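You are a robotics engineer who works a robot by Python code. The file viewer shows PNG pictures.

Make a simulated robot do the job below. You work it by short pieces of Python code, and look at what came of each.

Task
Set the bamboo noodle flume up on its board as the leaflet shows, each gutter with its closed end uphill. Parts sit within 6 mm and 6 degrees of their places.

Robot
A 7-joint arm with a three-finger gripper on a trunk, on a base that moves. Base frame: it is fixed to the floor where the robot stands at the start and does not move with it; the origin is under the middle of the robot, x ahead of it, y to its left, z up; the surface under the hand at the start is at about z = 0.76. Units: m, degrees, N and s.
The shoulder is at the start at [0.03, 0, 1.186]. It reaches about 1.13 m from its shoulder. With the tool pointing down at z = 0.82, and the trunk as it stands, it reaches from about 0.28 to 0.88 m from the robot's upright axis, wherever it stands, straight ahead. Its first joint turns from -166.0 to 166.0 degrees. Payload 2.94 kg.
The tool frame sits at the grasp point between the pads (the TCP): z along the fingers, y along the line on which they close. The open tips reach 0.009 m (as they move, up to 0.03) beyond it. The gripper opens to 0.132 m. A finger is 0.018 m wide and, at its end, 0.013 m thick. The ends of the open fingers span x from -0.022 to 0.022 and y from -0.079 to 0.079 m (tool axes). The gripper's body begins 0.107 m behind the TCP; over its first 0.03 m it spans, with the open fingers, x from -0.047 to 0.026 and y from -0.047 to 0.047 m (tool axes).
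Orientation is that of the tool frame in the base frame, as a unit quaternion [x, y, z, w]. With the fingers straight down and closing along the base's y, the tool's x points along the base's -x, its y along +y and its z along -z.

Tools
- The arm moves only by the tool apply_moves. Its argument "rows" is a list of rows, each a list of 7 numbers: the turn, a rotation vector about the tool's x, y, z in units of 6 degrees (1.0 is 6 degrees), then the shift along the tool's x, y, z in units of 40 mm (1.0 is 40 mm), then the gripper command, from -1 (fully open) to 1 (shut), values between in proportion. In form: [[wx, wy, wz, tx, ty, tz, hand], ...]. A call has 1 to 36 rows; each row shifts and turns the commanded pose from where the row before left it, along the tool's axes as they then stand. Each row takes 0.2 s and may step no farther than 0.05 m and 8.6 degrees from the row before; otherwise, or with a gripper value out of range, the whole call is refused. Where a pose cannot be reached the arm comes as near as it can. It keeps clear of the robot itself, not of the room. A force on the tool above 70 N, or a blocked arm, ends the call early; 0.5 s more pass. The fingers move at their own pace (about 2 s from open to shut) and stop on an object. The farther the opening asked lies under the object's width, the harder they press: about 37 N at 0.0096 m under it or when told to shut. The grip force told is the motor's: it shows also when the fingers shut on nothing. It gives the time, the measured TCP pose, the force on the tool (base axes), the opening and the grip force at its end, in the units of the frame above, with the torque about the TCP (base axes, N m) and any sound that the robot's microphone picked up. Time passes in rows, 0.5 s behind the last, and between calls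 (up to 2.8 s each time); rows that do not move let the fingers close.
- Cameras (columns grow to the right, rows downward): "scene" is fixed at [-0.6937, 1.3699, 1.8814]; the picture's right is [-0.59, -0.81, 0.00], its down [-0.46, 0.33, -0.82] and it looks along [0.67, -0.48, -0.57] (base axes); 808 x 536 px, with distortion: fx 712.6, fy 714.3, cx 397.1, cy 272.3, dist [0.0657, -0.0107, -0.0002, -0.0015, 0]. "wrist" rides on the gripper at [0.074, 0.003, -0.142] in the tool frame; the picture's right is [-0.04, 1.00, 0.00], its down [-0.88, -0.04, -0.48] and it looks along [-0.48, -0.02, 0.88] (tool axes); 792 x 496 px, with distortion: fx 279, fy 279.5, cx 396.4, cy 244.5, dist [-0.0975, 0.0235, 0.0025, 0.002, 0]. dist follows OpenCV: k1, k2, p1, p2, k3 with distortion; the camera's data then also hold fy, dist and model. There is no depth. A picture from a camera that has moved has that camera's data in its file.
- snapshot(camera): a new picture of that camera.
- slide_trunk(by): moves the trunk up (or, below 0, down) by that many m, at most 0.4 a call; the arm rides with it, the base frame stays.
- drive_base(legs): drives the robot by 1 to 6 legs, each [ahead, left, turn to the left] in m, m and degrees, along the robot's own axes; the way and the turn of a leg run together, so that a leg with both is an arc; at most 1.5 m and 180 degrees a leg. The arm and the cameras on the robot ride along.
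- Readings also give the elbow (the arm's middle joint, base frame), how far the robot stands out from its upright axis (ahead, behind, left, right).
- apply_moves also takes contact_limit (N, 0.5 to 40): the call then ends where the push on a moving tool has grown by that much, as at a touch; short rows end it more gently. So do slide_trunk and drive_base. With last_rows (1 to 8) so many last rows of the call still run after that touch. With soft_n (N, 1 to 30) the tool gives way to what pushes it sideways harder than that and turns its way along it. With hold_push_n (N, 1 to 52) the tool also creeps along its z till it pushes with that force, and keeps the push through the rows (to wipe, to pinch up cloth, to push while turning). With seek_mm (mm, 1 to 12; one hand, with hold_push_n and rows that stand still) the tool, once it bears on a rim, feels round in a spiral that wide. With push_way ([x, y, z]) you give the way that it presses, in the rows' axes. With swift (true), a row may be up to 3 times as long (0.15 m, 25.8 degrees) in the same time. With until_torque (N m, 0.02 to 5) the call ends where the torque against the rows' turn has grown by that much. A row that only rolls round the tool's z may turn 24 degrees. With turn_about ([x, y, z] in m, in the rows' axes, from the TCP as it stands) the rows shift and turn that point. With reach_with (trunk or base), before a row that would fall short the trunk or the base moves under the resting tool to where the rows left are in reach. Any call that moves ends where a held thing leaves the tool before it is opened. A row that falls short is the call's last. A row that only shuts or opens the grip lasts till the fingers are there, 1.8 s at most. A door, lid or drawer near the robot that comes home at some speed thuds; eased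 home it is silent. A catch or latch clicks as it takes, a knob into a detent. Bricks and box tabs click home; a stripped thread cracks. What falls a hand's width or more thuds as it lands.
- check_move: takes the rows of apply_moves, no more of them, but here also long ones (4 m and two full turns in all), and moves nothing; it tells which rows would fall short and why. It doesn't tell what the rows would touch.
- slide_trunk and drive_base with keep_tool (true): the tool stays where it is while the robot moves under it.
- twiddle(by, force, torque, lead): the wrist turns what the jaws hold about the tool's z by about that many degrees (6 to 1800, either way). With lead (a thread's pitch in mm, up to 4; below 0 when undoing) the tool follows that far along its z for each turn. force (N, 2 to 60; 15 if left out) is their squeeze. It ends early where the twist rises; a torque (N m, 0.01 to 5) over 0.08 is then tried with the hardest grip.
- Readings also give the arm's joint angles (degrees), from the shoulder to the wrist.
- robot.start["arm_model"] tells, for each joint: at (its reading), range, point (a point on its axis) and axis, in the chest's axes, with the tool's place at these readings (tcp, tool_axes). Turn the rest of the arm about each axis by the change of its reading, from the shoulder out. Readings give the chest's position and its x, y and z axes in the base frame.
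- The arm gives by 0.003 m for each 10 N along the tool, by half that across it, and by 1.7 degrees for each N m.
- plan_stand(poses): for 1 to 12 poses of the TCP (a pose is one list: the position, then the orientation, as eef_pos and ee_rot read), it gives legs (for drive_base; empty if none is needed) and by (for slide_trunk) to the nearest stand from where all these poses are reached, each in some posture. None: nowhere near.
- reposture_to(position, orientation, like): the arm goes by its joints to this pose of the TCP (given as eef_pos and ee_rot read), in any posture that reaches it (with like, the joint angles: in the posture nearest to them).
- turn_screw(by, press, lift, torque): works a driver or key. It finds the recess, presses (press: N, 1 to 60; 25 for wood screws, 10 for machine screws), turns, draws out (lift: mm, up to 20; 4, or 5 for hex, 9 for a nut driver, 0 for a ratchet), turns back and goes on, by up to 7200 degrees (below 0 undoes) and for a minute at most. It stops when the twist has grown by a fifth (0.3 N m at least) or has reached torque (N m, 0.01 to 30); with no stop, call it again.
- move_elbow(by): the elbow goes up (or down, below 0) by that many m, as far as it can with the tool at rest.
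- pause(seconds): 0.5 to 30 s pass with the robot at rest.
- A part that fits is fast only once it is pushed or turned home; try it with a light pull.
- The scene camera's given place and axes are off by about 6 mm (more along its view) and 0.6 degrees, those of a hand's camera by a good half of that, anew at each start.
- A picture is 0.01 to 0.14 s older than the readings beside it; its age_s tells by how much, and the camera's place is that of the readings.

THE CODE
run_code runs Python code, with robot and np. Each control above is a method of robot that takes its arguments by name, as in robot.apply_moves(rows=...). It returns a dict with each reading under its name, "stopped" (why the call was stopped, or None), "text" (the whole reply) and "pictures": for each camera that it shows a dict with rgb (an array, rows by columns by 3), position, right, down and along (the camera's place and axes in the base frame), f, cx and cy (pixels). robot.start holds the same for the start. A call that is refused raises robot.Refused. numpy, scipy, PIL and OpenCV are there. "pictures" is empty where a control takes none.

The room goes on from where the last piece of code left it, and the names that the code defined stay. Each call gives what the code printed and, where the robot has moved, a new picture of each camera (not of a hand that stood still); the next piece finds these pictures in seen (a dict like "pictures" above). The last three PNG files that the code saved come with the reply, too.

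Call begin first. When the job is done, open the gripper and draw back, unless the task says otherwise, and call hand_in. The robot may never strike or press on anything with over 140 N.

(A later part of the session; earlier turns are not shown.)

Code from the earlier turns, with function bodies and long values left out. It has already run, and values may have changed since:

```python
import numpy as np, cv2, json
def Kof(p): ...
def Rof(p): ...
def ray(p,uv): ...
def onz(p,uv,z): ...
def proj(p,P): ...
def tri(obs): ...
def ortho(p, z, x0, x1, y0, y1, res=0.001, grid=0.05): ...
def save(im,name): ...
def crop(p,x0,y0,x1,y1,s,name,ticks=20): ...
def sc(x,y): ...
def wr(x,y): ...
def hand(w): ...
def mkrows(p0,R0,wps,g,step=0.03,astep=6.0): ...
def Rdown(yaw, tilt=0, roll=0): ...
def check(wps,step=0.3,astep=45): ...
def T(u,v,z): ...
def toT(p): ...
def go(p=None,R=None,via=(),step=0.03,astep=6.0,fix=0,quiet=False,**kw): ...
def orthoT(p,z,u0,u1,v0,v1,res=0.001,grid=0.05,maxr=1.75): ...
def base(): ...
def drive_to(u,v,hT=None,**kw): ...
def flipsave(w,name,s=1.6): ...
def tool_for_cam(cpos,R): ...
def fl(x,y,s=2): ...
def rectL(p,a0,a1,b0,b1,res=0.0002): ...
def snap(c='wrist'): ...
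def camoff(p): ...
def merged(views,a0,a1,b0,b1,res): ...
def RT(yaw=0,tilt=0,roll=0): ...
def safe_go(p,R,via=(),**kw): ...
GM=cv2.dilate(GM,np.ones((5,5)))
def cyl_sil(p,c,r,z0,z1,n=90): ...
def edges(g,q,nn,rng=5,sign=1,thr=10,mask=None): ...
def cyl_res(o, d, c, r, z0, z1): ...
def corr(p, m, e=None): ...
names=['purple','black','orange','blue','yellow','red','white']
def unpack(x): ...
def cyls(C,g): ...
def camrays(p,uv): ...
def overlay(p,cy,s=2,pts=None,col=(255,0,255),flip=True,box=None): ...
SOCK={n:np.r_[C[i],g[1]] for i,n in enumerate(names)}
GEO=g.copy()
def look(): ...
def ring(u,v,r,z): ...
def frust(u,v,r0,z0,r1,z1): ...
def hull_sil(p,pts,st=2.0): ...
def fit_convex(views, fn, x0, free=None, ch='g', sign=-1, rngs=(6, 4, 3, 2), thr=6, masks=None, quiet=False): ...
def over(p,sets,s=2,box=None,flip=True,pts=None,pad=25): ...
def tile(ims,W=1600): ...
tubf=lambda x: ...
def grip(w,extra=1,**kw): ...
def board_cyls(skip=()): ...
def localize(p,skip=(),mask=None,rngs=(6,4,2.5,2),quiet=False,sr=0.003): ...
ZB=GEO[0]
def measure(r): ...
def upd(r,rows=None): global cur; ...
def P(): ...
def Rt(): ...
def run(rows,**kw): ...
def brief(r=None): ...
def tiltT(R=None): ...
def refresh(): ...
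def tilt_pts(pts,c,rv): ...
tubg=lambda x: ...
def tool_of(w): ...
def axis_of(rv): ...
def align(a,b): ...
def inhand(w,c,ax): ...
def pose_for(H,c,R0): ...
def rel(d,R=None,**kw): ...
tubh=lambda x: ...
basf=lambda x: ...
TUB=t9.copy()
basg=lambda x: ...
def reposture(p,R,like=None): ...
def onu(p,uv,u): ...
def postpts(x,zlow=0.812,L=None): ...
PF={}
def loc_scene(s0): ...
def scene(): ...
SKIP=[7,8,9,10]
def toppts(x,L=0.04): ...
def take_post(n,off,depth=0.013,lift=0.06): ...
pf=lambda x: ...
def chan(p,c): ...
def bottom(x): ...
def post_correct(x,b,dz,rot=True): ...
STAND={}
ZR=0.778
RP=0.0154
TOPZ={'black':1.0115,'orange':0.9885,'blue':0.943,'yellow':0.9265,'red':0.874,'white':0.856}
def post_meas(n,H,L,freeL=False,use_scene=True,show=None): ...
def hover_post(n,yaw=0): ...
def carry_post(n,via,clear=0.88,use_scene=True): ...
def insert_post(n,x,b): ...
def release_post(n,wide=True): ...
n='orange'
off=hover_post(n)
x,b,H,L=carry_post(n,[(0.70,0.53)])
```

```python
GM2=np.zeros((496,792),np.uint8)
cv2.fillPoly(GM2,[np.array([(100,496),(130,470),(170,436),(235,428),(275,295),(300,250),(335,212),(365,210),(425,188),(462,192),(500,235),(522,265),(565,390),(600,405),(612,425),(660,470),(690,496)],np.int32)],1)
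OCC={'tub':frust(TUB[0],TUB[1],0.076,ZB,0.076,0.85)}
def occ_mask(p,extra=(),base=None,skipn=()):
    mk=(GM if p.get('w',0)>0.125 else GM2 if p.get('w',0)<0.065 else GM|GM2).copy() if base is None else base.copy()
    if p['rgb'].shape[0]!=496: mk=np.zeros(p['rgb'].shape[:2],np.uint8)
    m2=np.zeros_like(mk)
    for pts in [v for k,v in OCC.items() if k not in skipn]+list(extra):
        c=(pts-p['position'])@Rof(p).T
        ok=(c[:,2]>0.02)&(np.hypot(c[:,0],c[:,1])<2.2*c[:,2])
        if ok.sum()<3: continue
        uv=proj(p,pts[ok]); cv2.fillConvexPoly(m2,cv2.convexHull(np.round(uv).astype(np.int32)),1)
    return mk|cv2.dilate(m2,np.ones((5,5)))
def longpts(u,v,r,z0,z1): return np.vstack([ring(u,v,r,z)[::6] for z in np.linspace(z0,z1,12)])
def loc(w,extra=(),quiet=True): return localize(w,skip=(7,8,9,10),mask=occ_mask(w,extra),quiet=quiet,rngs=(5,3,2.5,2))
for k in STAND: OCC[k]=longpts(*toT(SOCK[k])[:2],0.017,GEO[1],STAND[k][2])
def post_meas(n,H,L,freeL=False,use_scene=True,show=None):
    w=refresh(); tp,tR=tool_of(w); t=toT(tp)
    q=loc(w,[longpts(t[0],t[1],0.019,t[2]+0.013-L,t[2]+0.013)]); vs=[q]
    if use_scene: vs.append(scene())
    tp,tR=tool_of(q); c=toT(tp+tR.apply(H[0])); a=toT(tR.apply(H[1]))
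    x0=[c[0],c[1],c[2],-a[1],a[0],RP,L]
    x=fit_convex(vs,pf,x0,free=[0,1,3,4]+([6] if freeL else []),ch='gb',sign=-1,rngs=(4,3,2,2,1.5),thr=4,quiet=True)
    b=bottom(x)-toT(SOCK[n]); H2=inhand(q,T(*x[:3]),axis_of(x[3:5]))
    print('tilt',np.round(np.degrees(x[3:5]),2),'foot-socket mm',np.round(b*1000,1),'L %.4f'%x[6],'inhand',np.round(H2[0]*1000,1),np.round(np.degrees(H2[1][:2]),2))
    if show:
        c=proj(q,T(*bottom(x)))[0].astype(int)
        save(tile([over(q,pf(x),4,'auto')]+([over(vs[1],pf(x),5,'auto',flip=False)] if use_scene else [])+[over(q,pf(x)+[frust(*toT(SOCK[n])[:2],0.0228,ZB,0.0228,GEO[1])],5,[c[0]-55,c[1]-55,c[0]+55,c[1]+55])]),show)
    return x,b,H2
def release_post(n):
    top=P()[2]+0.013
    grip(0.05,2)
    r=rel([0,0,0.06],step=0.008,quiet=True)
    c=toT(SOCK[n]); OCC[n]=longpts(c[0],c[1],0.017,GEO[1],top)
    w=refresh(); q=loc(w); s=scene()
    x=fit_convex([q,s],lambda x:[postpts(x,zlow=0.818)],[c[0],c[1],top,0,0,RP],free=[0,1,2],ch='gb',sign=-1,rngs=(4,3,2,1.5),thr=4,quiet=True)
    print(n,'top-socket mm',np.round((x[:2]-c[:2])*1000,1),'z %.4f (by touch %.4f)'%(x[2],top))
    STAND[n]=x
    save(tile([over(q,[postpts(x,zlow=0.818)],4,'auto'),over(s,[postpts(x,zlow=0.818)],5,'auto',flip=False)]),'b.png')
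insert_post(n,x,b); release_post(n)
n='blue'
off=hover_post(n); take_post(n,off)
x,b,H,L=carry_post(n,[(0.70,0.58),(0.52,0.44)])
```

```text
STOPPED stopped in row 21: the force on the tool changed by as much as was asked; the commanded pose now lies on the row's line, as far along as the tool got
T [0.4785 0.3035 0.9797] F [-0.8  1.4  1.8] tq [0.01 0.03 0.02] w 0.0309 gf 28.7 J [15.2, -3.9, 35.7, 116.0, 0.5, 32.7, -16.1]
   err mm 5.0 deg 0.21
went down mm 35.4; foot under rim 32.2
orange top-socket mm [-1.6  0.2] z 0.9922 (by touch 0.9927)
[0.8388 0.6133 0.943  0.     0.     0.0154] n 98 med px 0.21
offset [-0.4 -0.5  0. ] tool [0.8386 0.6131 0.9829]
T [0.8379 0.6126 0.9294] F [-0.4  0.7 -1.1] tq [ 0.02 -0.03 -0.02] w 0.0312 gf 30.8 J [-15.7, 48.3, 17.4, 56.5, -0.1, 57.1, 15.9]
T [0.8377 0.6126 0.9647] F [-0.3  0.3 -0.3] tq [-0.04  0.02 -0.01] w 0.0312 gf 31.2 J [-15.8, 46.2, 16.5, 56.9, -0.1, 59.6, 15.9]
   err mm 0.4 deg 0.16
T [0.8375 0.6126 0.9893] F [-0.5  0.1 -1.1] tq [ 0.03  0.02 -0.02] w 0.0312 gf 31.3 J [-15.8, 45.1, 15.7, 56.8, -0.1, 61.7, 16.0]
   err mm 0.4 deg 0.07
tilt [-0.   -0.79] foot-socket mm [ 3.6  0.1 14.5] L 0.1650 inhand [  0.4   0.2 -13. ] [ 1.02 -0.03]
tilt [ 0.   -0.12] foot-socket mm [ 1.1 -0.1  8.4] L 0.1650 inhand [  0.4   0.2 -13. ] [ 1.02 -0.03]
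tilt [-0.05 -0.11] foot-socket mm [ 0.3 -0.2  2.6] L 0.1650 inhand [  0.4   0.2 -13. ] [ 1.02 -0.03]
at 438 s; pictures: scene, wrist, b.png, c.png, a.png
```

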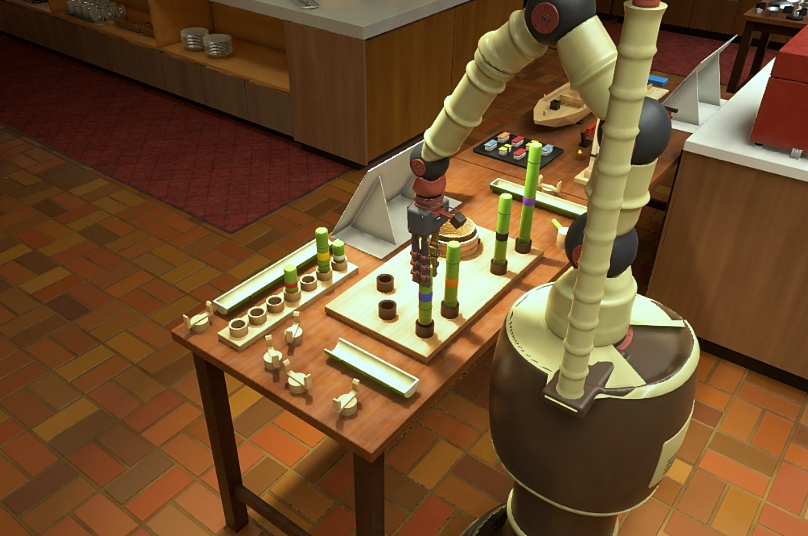

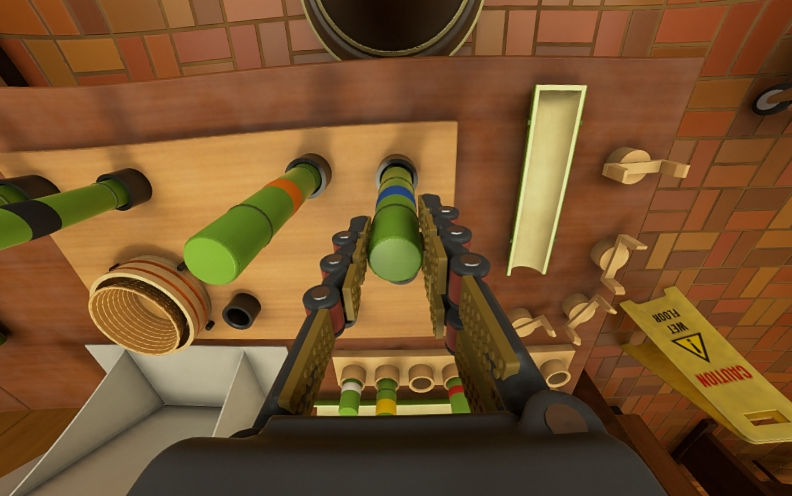

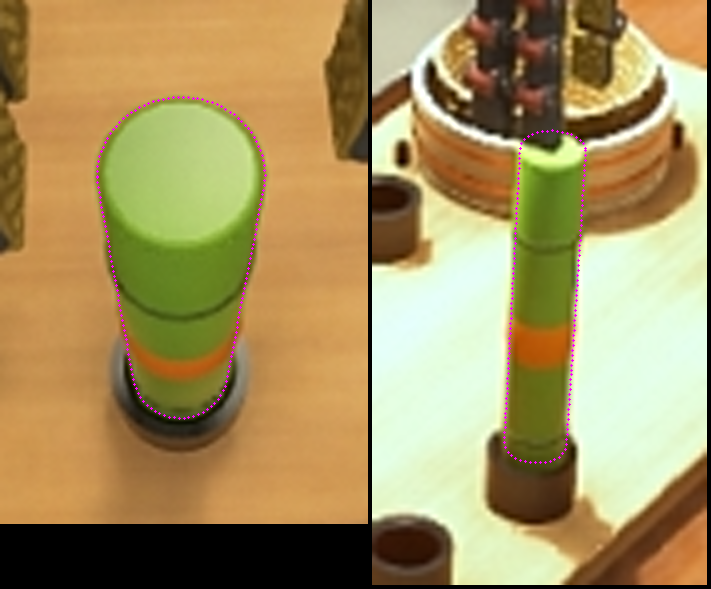

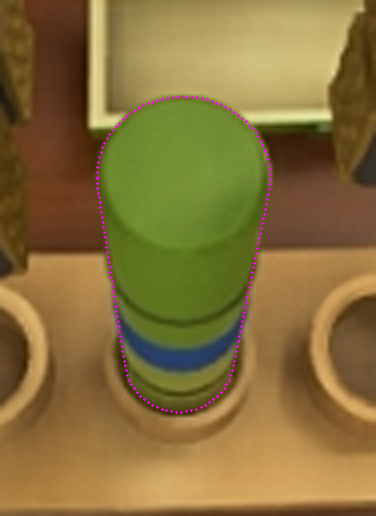

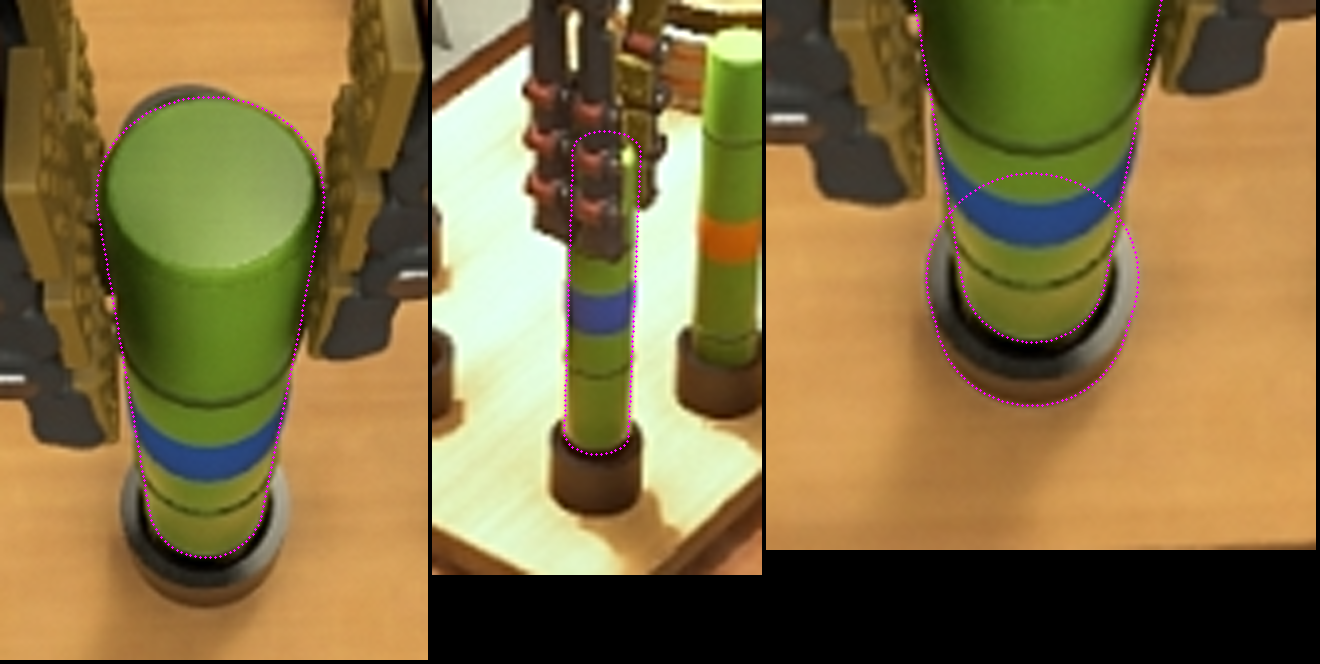

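```python
insert_post(n,x,b); release_post(n)
n='yellow'
off=hover_post(n); take_post(n,off)
x,b,H,L=carry_post(n,[(0.72,0.38)])
```

```text
STOPPED stopped in row 20: the force on the tool changed by as much as was asked; the commanded pose now lies on the row's line, as far along as the tool got
T [0.4823 0.4042 0.9352] F [0.2 0.3 1.6] tq [ 0.01 -0.    0.  ] w 0.0312 gf 30.6 J [0.0, -1.5, 40.3, 115.2, -0.3, 26.6, 0.0]
   err mm 5.9 deg 0.10
went down mm 33.8; foot under rim 31.2
blue top-socket mm [-1.6  0.6] z 0.9463 (by touch 0.9482)
[0.8382 0.3733 0.9265 0.     0.     0.0154] n 93 med px 0.36
offset [-1.1 -0.1  0. ] tool [0.8388 0.3726 0.9646]
T [0.8382 0.3728 0.9127] F [0.4 0.5 0.8] tq [ 0.01 -0.02  0.02] w 0.0314 gf 28.0 J [2.5, 44.4, 21.1, 61.2, 0.3, 52.6, -2.9]
T [0.8382 0.373  0.9481] F [ 0.2  0.6 -0.4] tq [ 0.05  0.   -0.03] w 0.0314 gf 27.6 J [2.4, 42.2, 20.1, 61.7, 0.3, 55.4, -2.9]
   err mm 0.5 deg 0.11
T [0.8382 0.3732 0.9737] F [-0.4  0.2 -0.6] tq [-0.02  0.06  0.02] w 0.0314 gf 28.2 J [2.4, 40.5, 19.4, 62.2, 0.2, 57.2, -2.8]
   err mm 0.6 deg 0.05
T [0.5966 0.4064 0.9655] F [0.5 0.8 0.1] tq [-0.02 -0.03  0.  ] w 0.0314 gf 28.6 J [-0.3, 8.4, 34.6, 100.4, -0.3, 36.5, 0.2]
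   err mm 3.1 deg 0.23
tilt [-1.17  0.39] foot-socket mm [-2.   0.4 15.3] L 0.1485 inhand [  0.9   0.8 -13. ] [-0.23  0.98]
tilt [0.35 0.08] foot-socket mm [-0.3  0.2  7.7] L 0.1485 inhand [  0.9   0.6 -13. ] [-0.25  0.71]
tilt [0.08 0.17] foot-socket mm [-0.1 -0.3  3. ] L 0.1485 inhand [  0.8   0.9 -13. ] [-0.31  1.04]
at 465 s; pictures: scene, wrist, b.png, c.png, a.png
```

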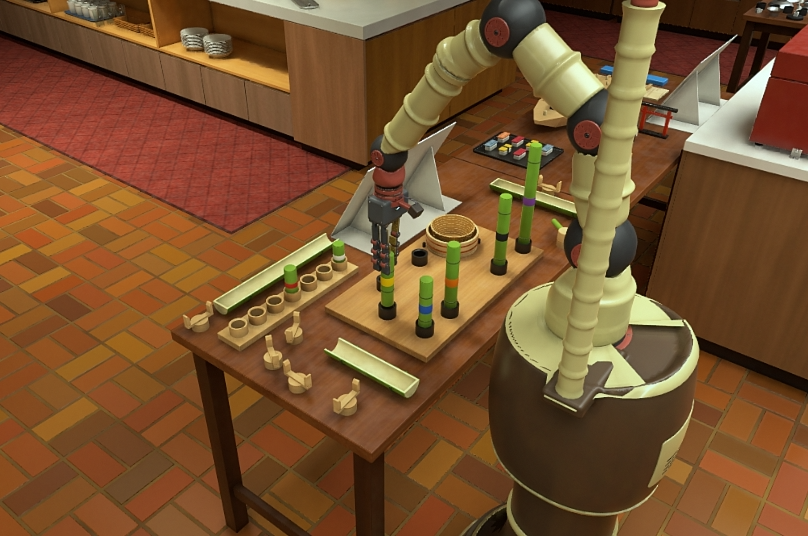

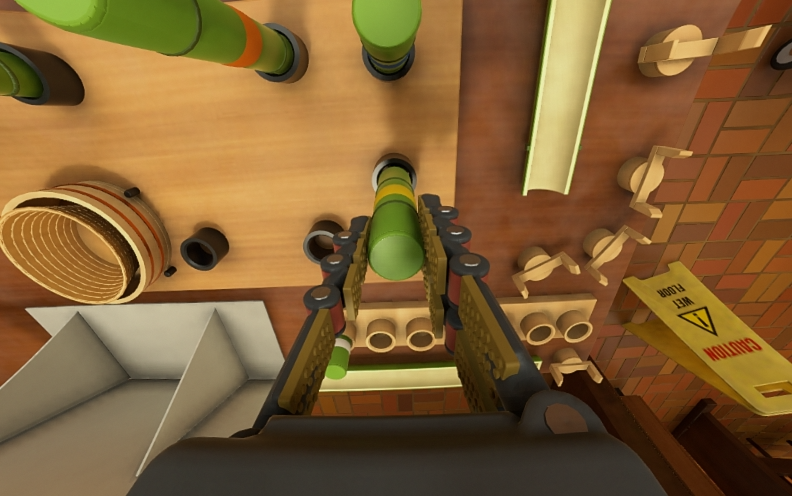

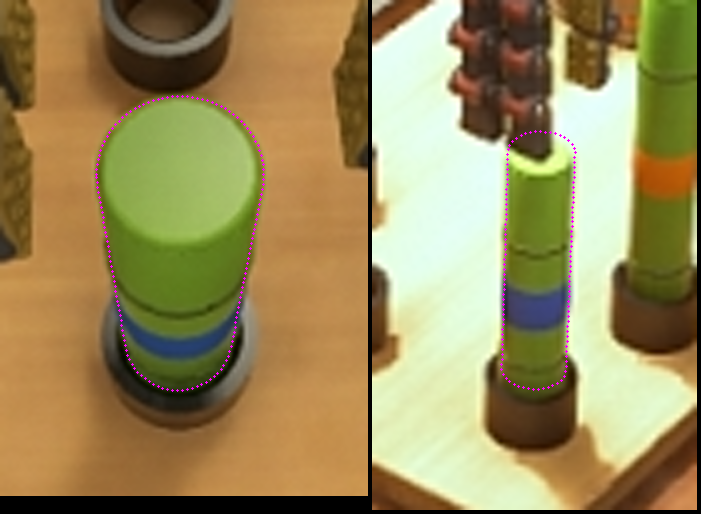

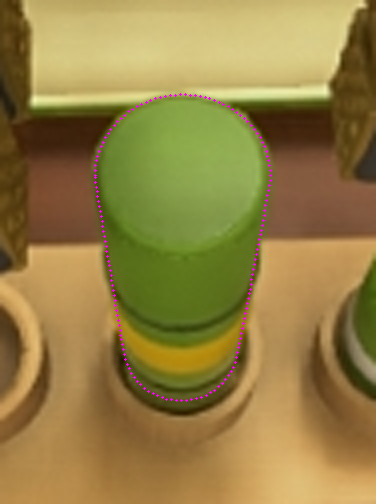

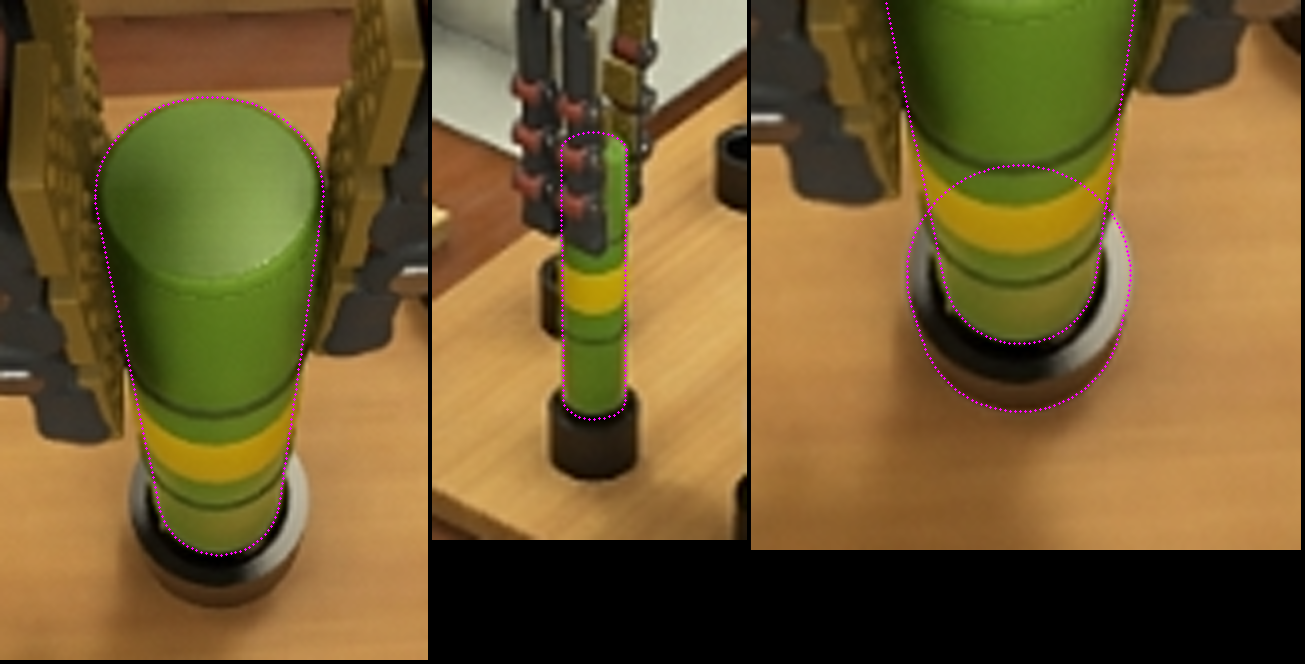

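```python
insert_post(n,x,b); release_post(n)
def post_meas(n,H,L,freeL=False,use_scene=True,show=None):
    w=refresh(); tp,tR=tool_of(w); t=toT(tp)
    q=loc(w,[longpts(t[0],t[1],0.019,t[2]+0.013-L,t[2]+0.013)]); vs=[q]
    tp,tR=tool_of(q); c=toT(tp+tR.apply(H[0])); a=toT(tR.apply(H[1]))
    x0=[c[0],c[1],c[2],-a[1],a[0],RP,L]
    x=fit_convex(vs,pf,x0,free=[0,1],ch='gb',sign=-1,rngs=(4,3,2,2,1.5),thr=4,quiet=True)
    b=bottom(x)-toT(SOCK[n]); H2=inhand(q,T(*x[:3]),axis_of(x[3:5]))
    print('tilt',np.round(np.degrees(x[3:5]),2),'foot-socket mm',np.round(b*1000,1),'L %.4f'%x[6],'inhand',np.round(H2[0]*1000,1),np.round(np.degrees(H2[1][:2]),2))
    if show:
        c=proj(q,T(*bottom(x)))[0].astype(int)
        save(tile([over(q,pf(x)+[frust(*toT(SOCK[n])[:2],0.0228,ZB,0.0228,GEO[1])],6,'auto'),over(scene(),pf(x),6,'auto',flip=False)]),show)
    return x,b,H2
n='red'
off=hover_post(n); take_post(n,off)
x,b,H,L=carry_post(n,[(0.77,0.38)])
```

```text
STOPPED stopped in row 20: the force on the tool changed by as much as was asked; the commanded pose now lies on the row's line, as far along as the tool got
T [0.5981 0.404  0.9178] F [-0.9 -0.9 -1.2] tq [-0.1   0.02  0.01] w 0.0314 gf 28.2 J [0.6, 12.2, 37.2, 99.1, 1.8, 31.1, -2.2]
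   err mm 5.4 deg 0.21
went down mm 34.6; foot under rim 31.6
yellow top-socket mm [-1.5  0.7] z 0.9340 (by touch 0.9308)
[0.8386 0.4942 0.874  0.     0.     0.0154] n 77 med px 0.15
offset [ 1.1 -0.8  0. ] tool [0.8375 0.4941 0.9139]
T [0.8383 0.492  0.8616] F [0.4 0.1 0.3] tq [-0.04  0.01 -0.03] w 0.0316 gf 30.0 J [-6.7, 48.9, 22.2, 58.4, 0.2, 50.2, 6.0]
T [0.8382 0.4922 0.8962] F [ 0.5  0.2 -0.4] tq [ 0.01  0.02 -0.01] w 0.0316 gf 29.5 J [-6.7, 46.3, 21.5, 59.4, 0.2, 52.4, 6.0]
   err mm 0.5 deg 0.04
T [0.8385 0.4927 0.9209] F [ 0.5  0.7 -0.1] tq [0.   0.01 0.03] w 0.0316 gf 30.6 J [-6.7, 44.8, 20.8, 59.7, 0.2, 54.4, 6.1]
   err mm 0.7 deg 0.02
tilt [0.09 0.06] foot-socket mm [-0.8  0.9 14.7] L 0.0960 inhand [ -0.3   0.2 -13. ] [0. 0.]
tilt [0.09 0.05] foot-socket mm [ 1.  -0.8  7.7] L 0.0960 inhand [ -0.4   0.3 -13. ] [0. 0.]
tilt [0.04 0.12] foot-socket mm [-0.1  0.4  2.6] L 0.0960 inhand [ -0.4   0.3 -13. ] [0. 0.]
at 492 s; pictures: scene, wrist, b.png, c.png, a.png
```

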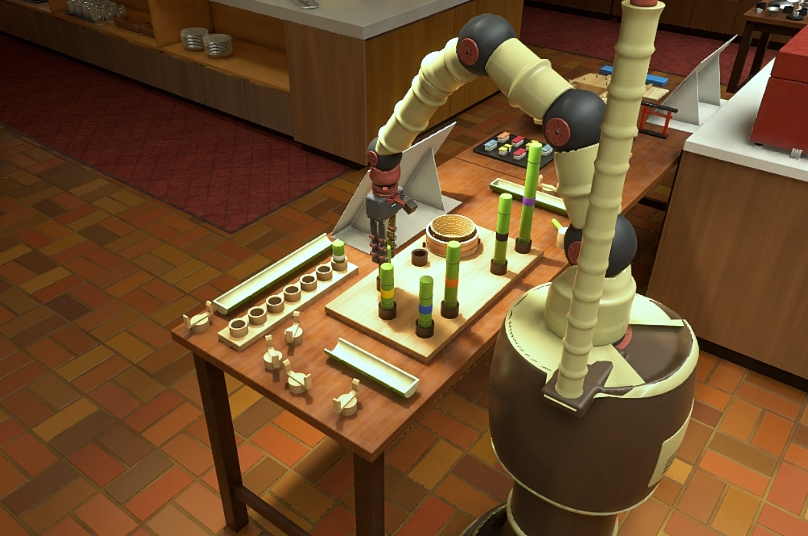

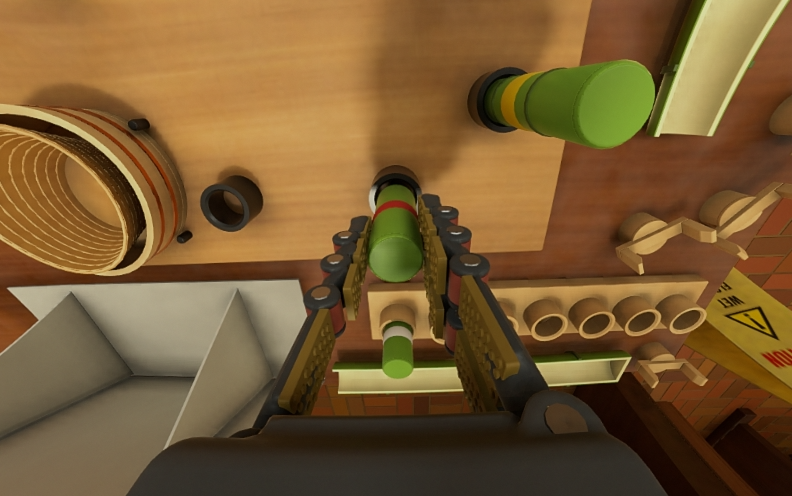

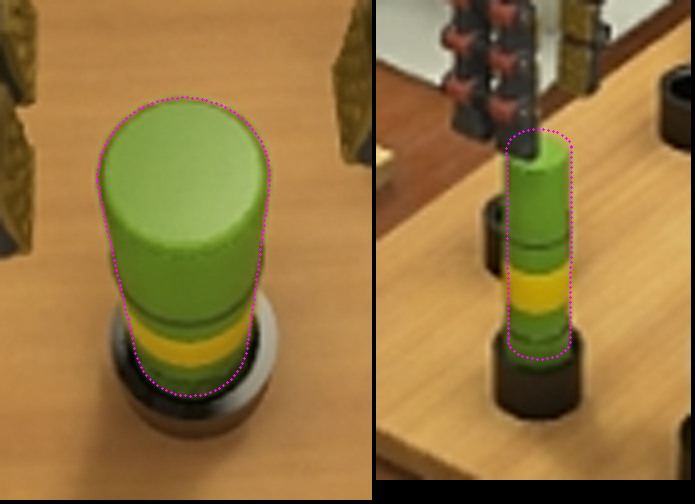

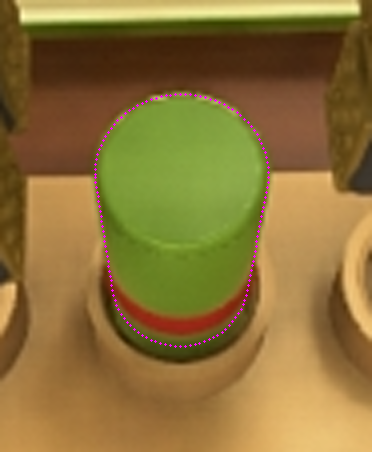

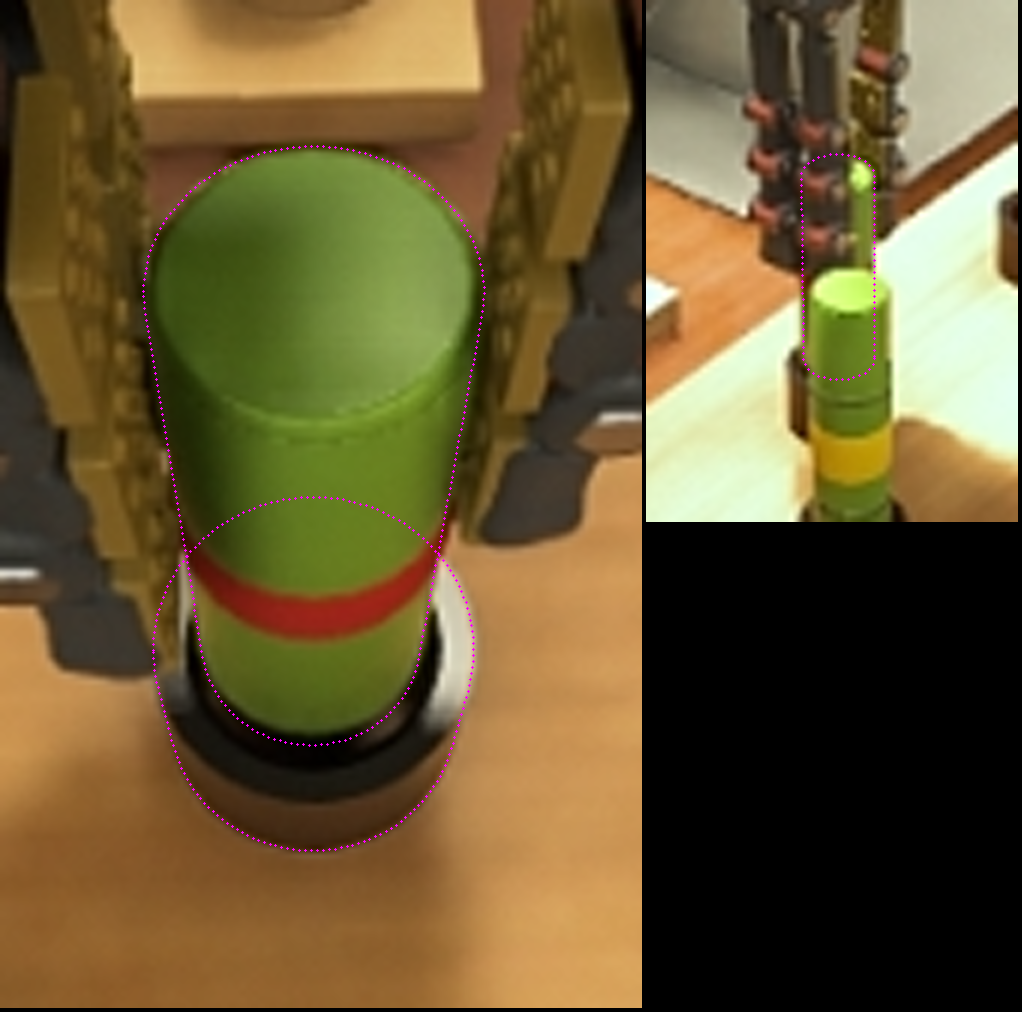

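```python
b[0]+=0.001
insert_post(n,x,b); release_post(n)
n='white'
off=hover_post(n); take_post(n,off)
x,b,H,L=carry_post(n,[(0.76,0.30),(0.72,0.22)])
```

```text
STOPPED stopped in row 19: the force on the tool changed by as much as was asked; the commanded pose now lies on the row's line, as far along as the tool got
T [0.6711 0.3167 0.8656] F [-1.2  1.3 -0.7] tq [0.05 0.08 0.01] w 0.0316 gf 29.9 J [8.6, 25.8, 35.2, 85.6, -0.3, 33.1, -8.4]
   err mm 6.4 deg 0.33
went down mm 33.4; foot under rim 30.7
red top-socket mm [-2.6 -0.1] z 0.8825 (by touch 0.8786)
[0.8371 0.3132 0.856  0.     0.     0.0154] n 69 med px 0.10
offset [-3.1 -0.8  0. ] tool [0.8391 0.314  0.8952]
T [0.8367 0.3141 0.8433] F [ 0.1 -0.9 -1.3] tq [-0.03 -0.   -0.03] w 0.0311 gf 28.2 J [7.0, 50.2, 22.8, 57.3, 0.2, 49.3, -7.2]
T [0.8367 0.314  0.8791] F [ 0.1 -0.8 -0.1] tq [ 0.   -0.02 -0.02] w 0.0311 gf 29.5 J [7.0, 47.4, 22.3, 58.7, 0.2, 51.4, -7.2]
   err mm 0.7 deg 0.05
T [0.8368 0.3137 0.9045] F [-0.1  0.2  0.1] tq [-0.04  0.01 -0.01] w 0.0311 gf 29.5 J [7.0, 45.7, 21.6, 59.1, 0.2, 53.3, -7.2]
   err mm 0.6 deg 0.02
tilt [ 0.13 -0.07] foot-socket mm [-1.8  1.4 12.9] L 0.0780 inhand [  1.6   0.4 -13. ] [-0.  0.]
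tilt [ 0.02 -0.16] foot-socket mm [0.7 0.1 8.9] L 0.0780 inhand [  1.6   0.4 -13. ] [-0.  0.]
tilt [ 0.13 -0.03] foot-socket mm [ 0.4 -1.   2.5] L 0.0780 inhand [  1.6   0.3 -13. ] [-0.  0.]
at 521 s; pictures: scene, wrist, b.png, c.png, a.png
```

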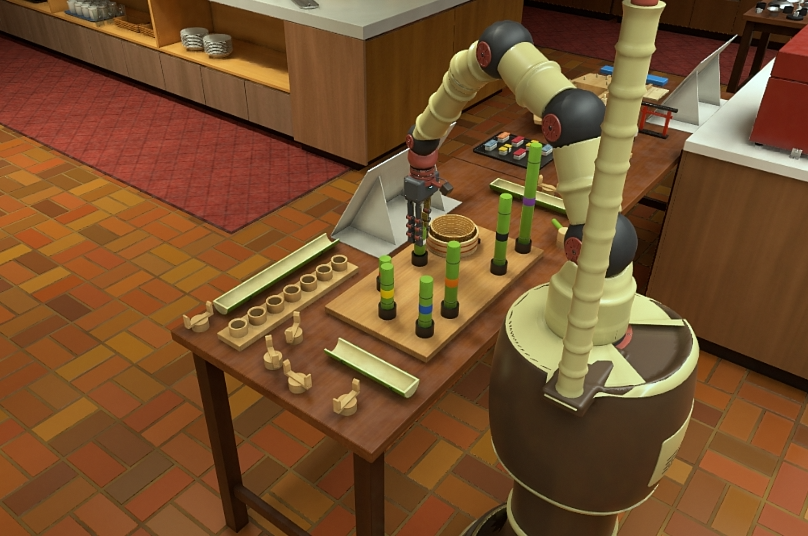

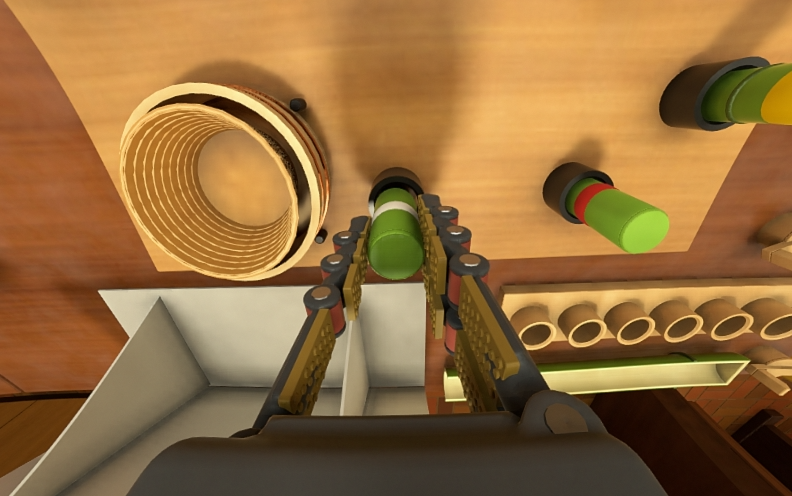

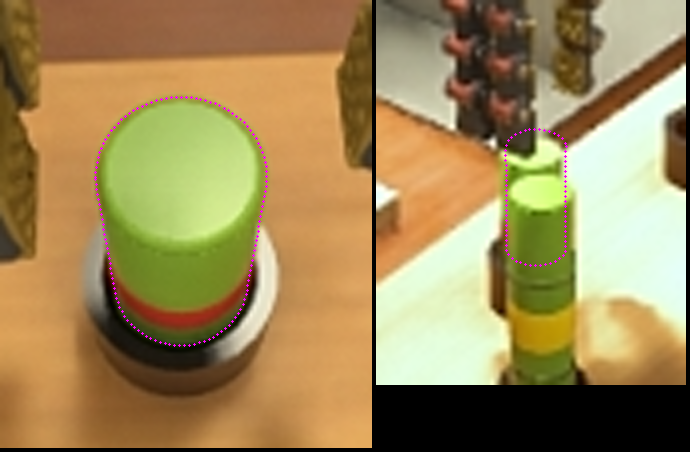

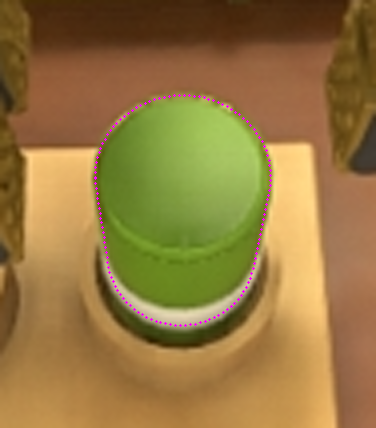

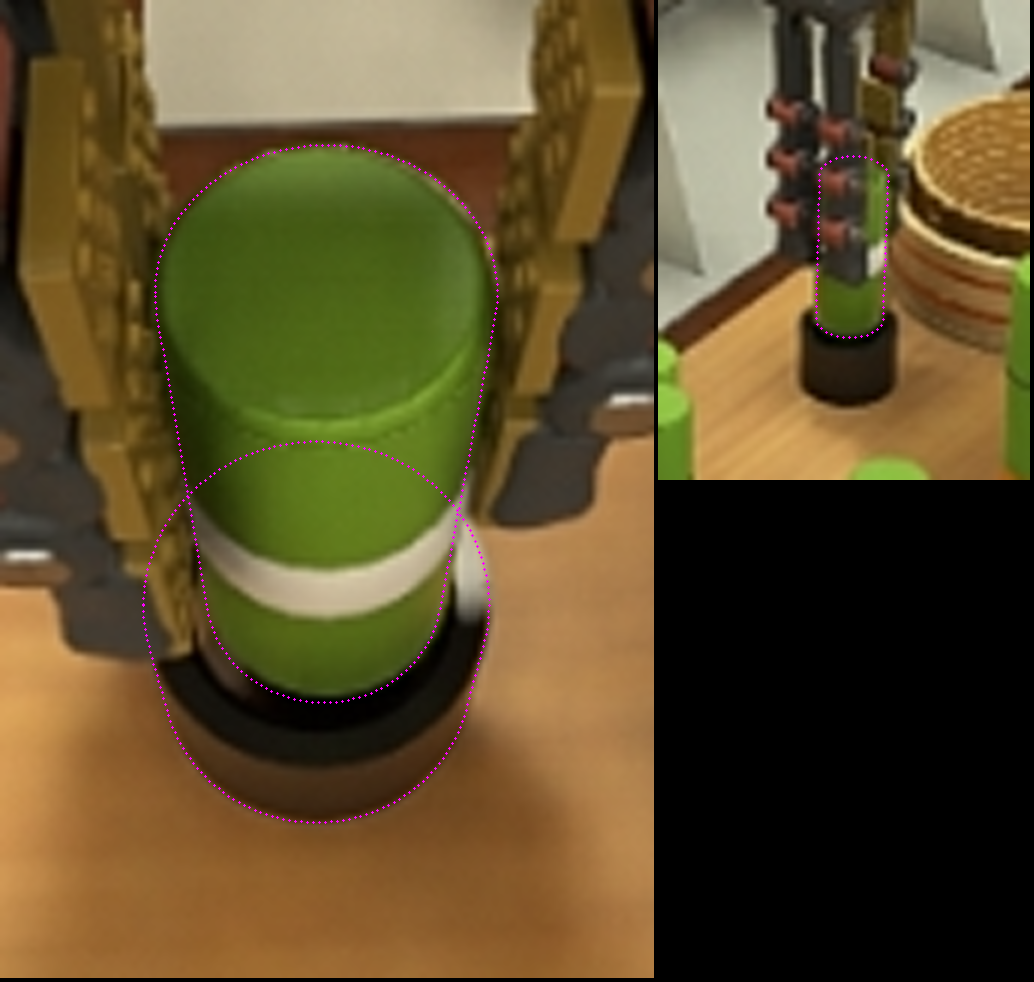

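```python
b[0]+=0.0007
insert_post(n,x,b); release_post(n)
go(T(0.68,0.2,1.06),RT(0),quiet=True); grip(0.132,1)
SV=[]
for (u,v,z,yaw,tl) in [(0.68,0.45,1.06,0,0),(0.68,0.66,0.98,0,0),(0.70,0.66,0.89,0,0),(0.58,0.69,0.88,0,0),(0.48,0.68,0.88,0,-8),(0.56,0.66,0.90,60,0),(0.70,0.62,0.89,75,5)]:
    r=safe_go(T(u,v,z),RT(yaw,tl),quiet=True)
    SV.append(loc(refresh(),quiet=False))
flipsave(SV[2],'a.png',2);flipsave(SV[4],'b.png',2);flipsave(SV[6],'c.png',2)
```

```text
STOPPED stopped in row 19: the force on the tool changed by as much as was asked; the commanded pose now lies on the row's line, as far along as the tool got
T [0.6731 0.1632 0.8502] F [-2.1 -0.3  0.5] tq [-0.01  0.13  0.  ] w 0.0311 gf 28.9 J [22.7, 32.6, 33.1, 77.8, 0.3, 36.4, -23.0]
   err mm 8.0 deg 0.20
went down mm 31.5; foot under rim 29.0
white top-socket mm [ 3.2 -0.4] z 0.8560 (by touch 0.8632)
loc: cam shift T mm [0.  0.2 1. ] rot T deg [0.01 0.01 0.05] tcp-eef [-0.5  0.9  0.5] n 177 med 0.06
T [0.678  0.6604 0.9825] F [ 0.4  0.6 -0.6] tq [-0.02  0.01  0.  ] w 0.132 gf 0.2 J [-23.7, 23.5, 28.2, 79.8, 0.2, 48.2, 23.5]
   err mm 3.2 deg 0.26
loc: cam shift T mm [0.5 0.4 0.6] rot T deg [-0.    0.08  0.02] tcp-eef [0.3 0.5 0. ] n 219 med 0.08
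T [0.7031 0.6607 0.889 ] F [-0.6 -0.  -0.4] tq [ 0.01 -0.03  0.02] w 0.132 gf 0.0 J [-23.1, 33.0, 30.1, 74.4, -0.2, 42.2, 22.7]
   err mm 3.3 deg 0.25
loc: cam shift T mm [ 1.2 -0.6  0.1] rot T deg [0.04 0.05 0.07] tcp-eef [ 1.4  1.4 -0.4] n 184 med 0.07
loc: cam shift T mm [-0.7  2.4 -0.7] rot T deg [ 0.02 -0.06  0.02] tcp-eef [1.1 1.3 0.5] n 201 med 0.06
loc: cam shift T mm [-1.1  0.2  0.6] rot T deg [ 0.1  -0.02  0.03] tcp-eef [0.2 1.3 0.9] n 195 med 0.07
no board edges
no board edges
at 547 s; pictures: scene, wrist, a.png, b.png, c.png
```

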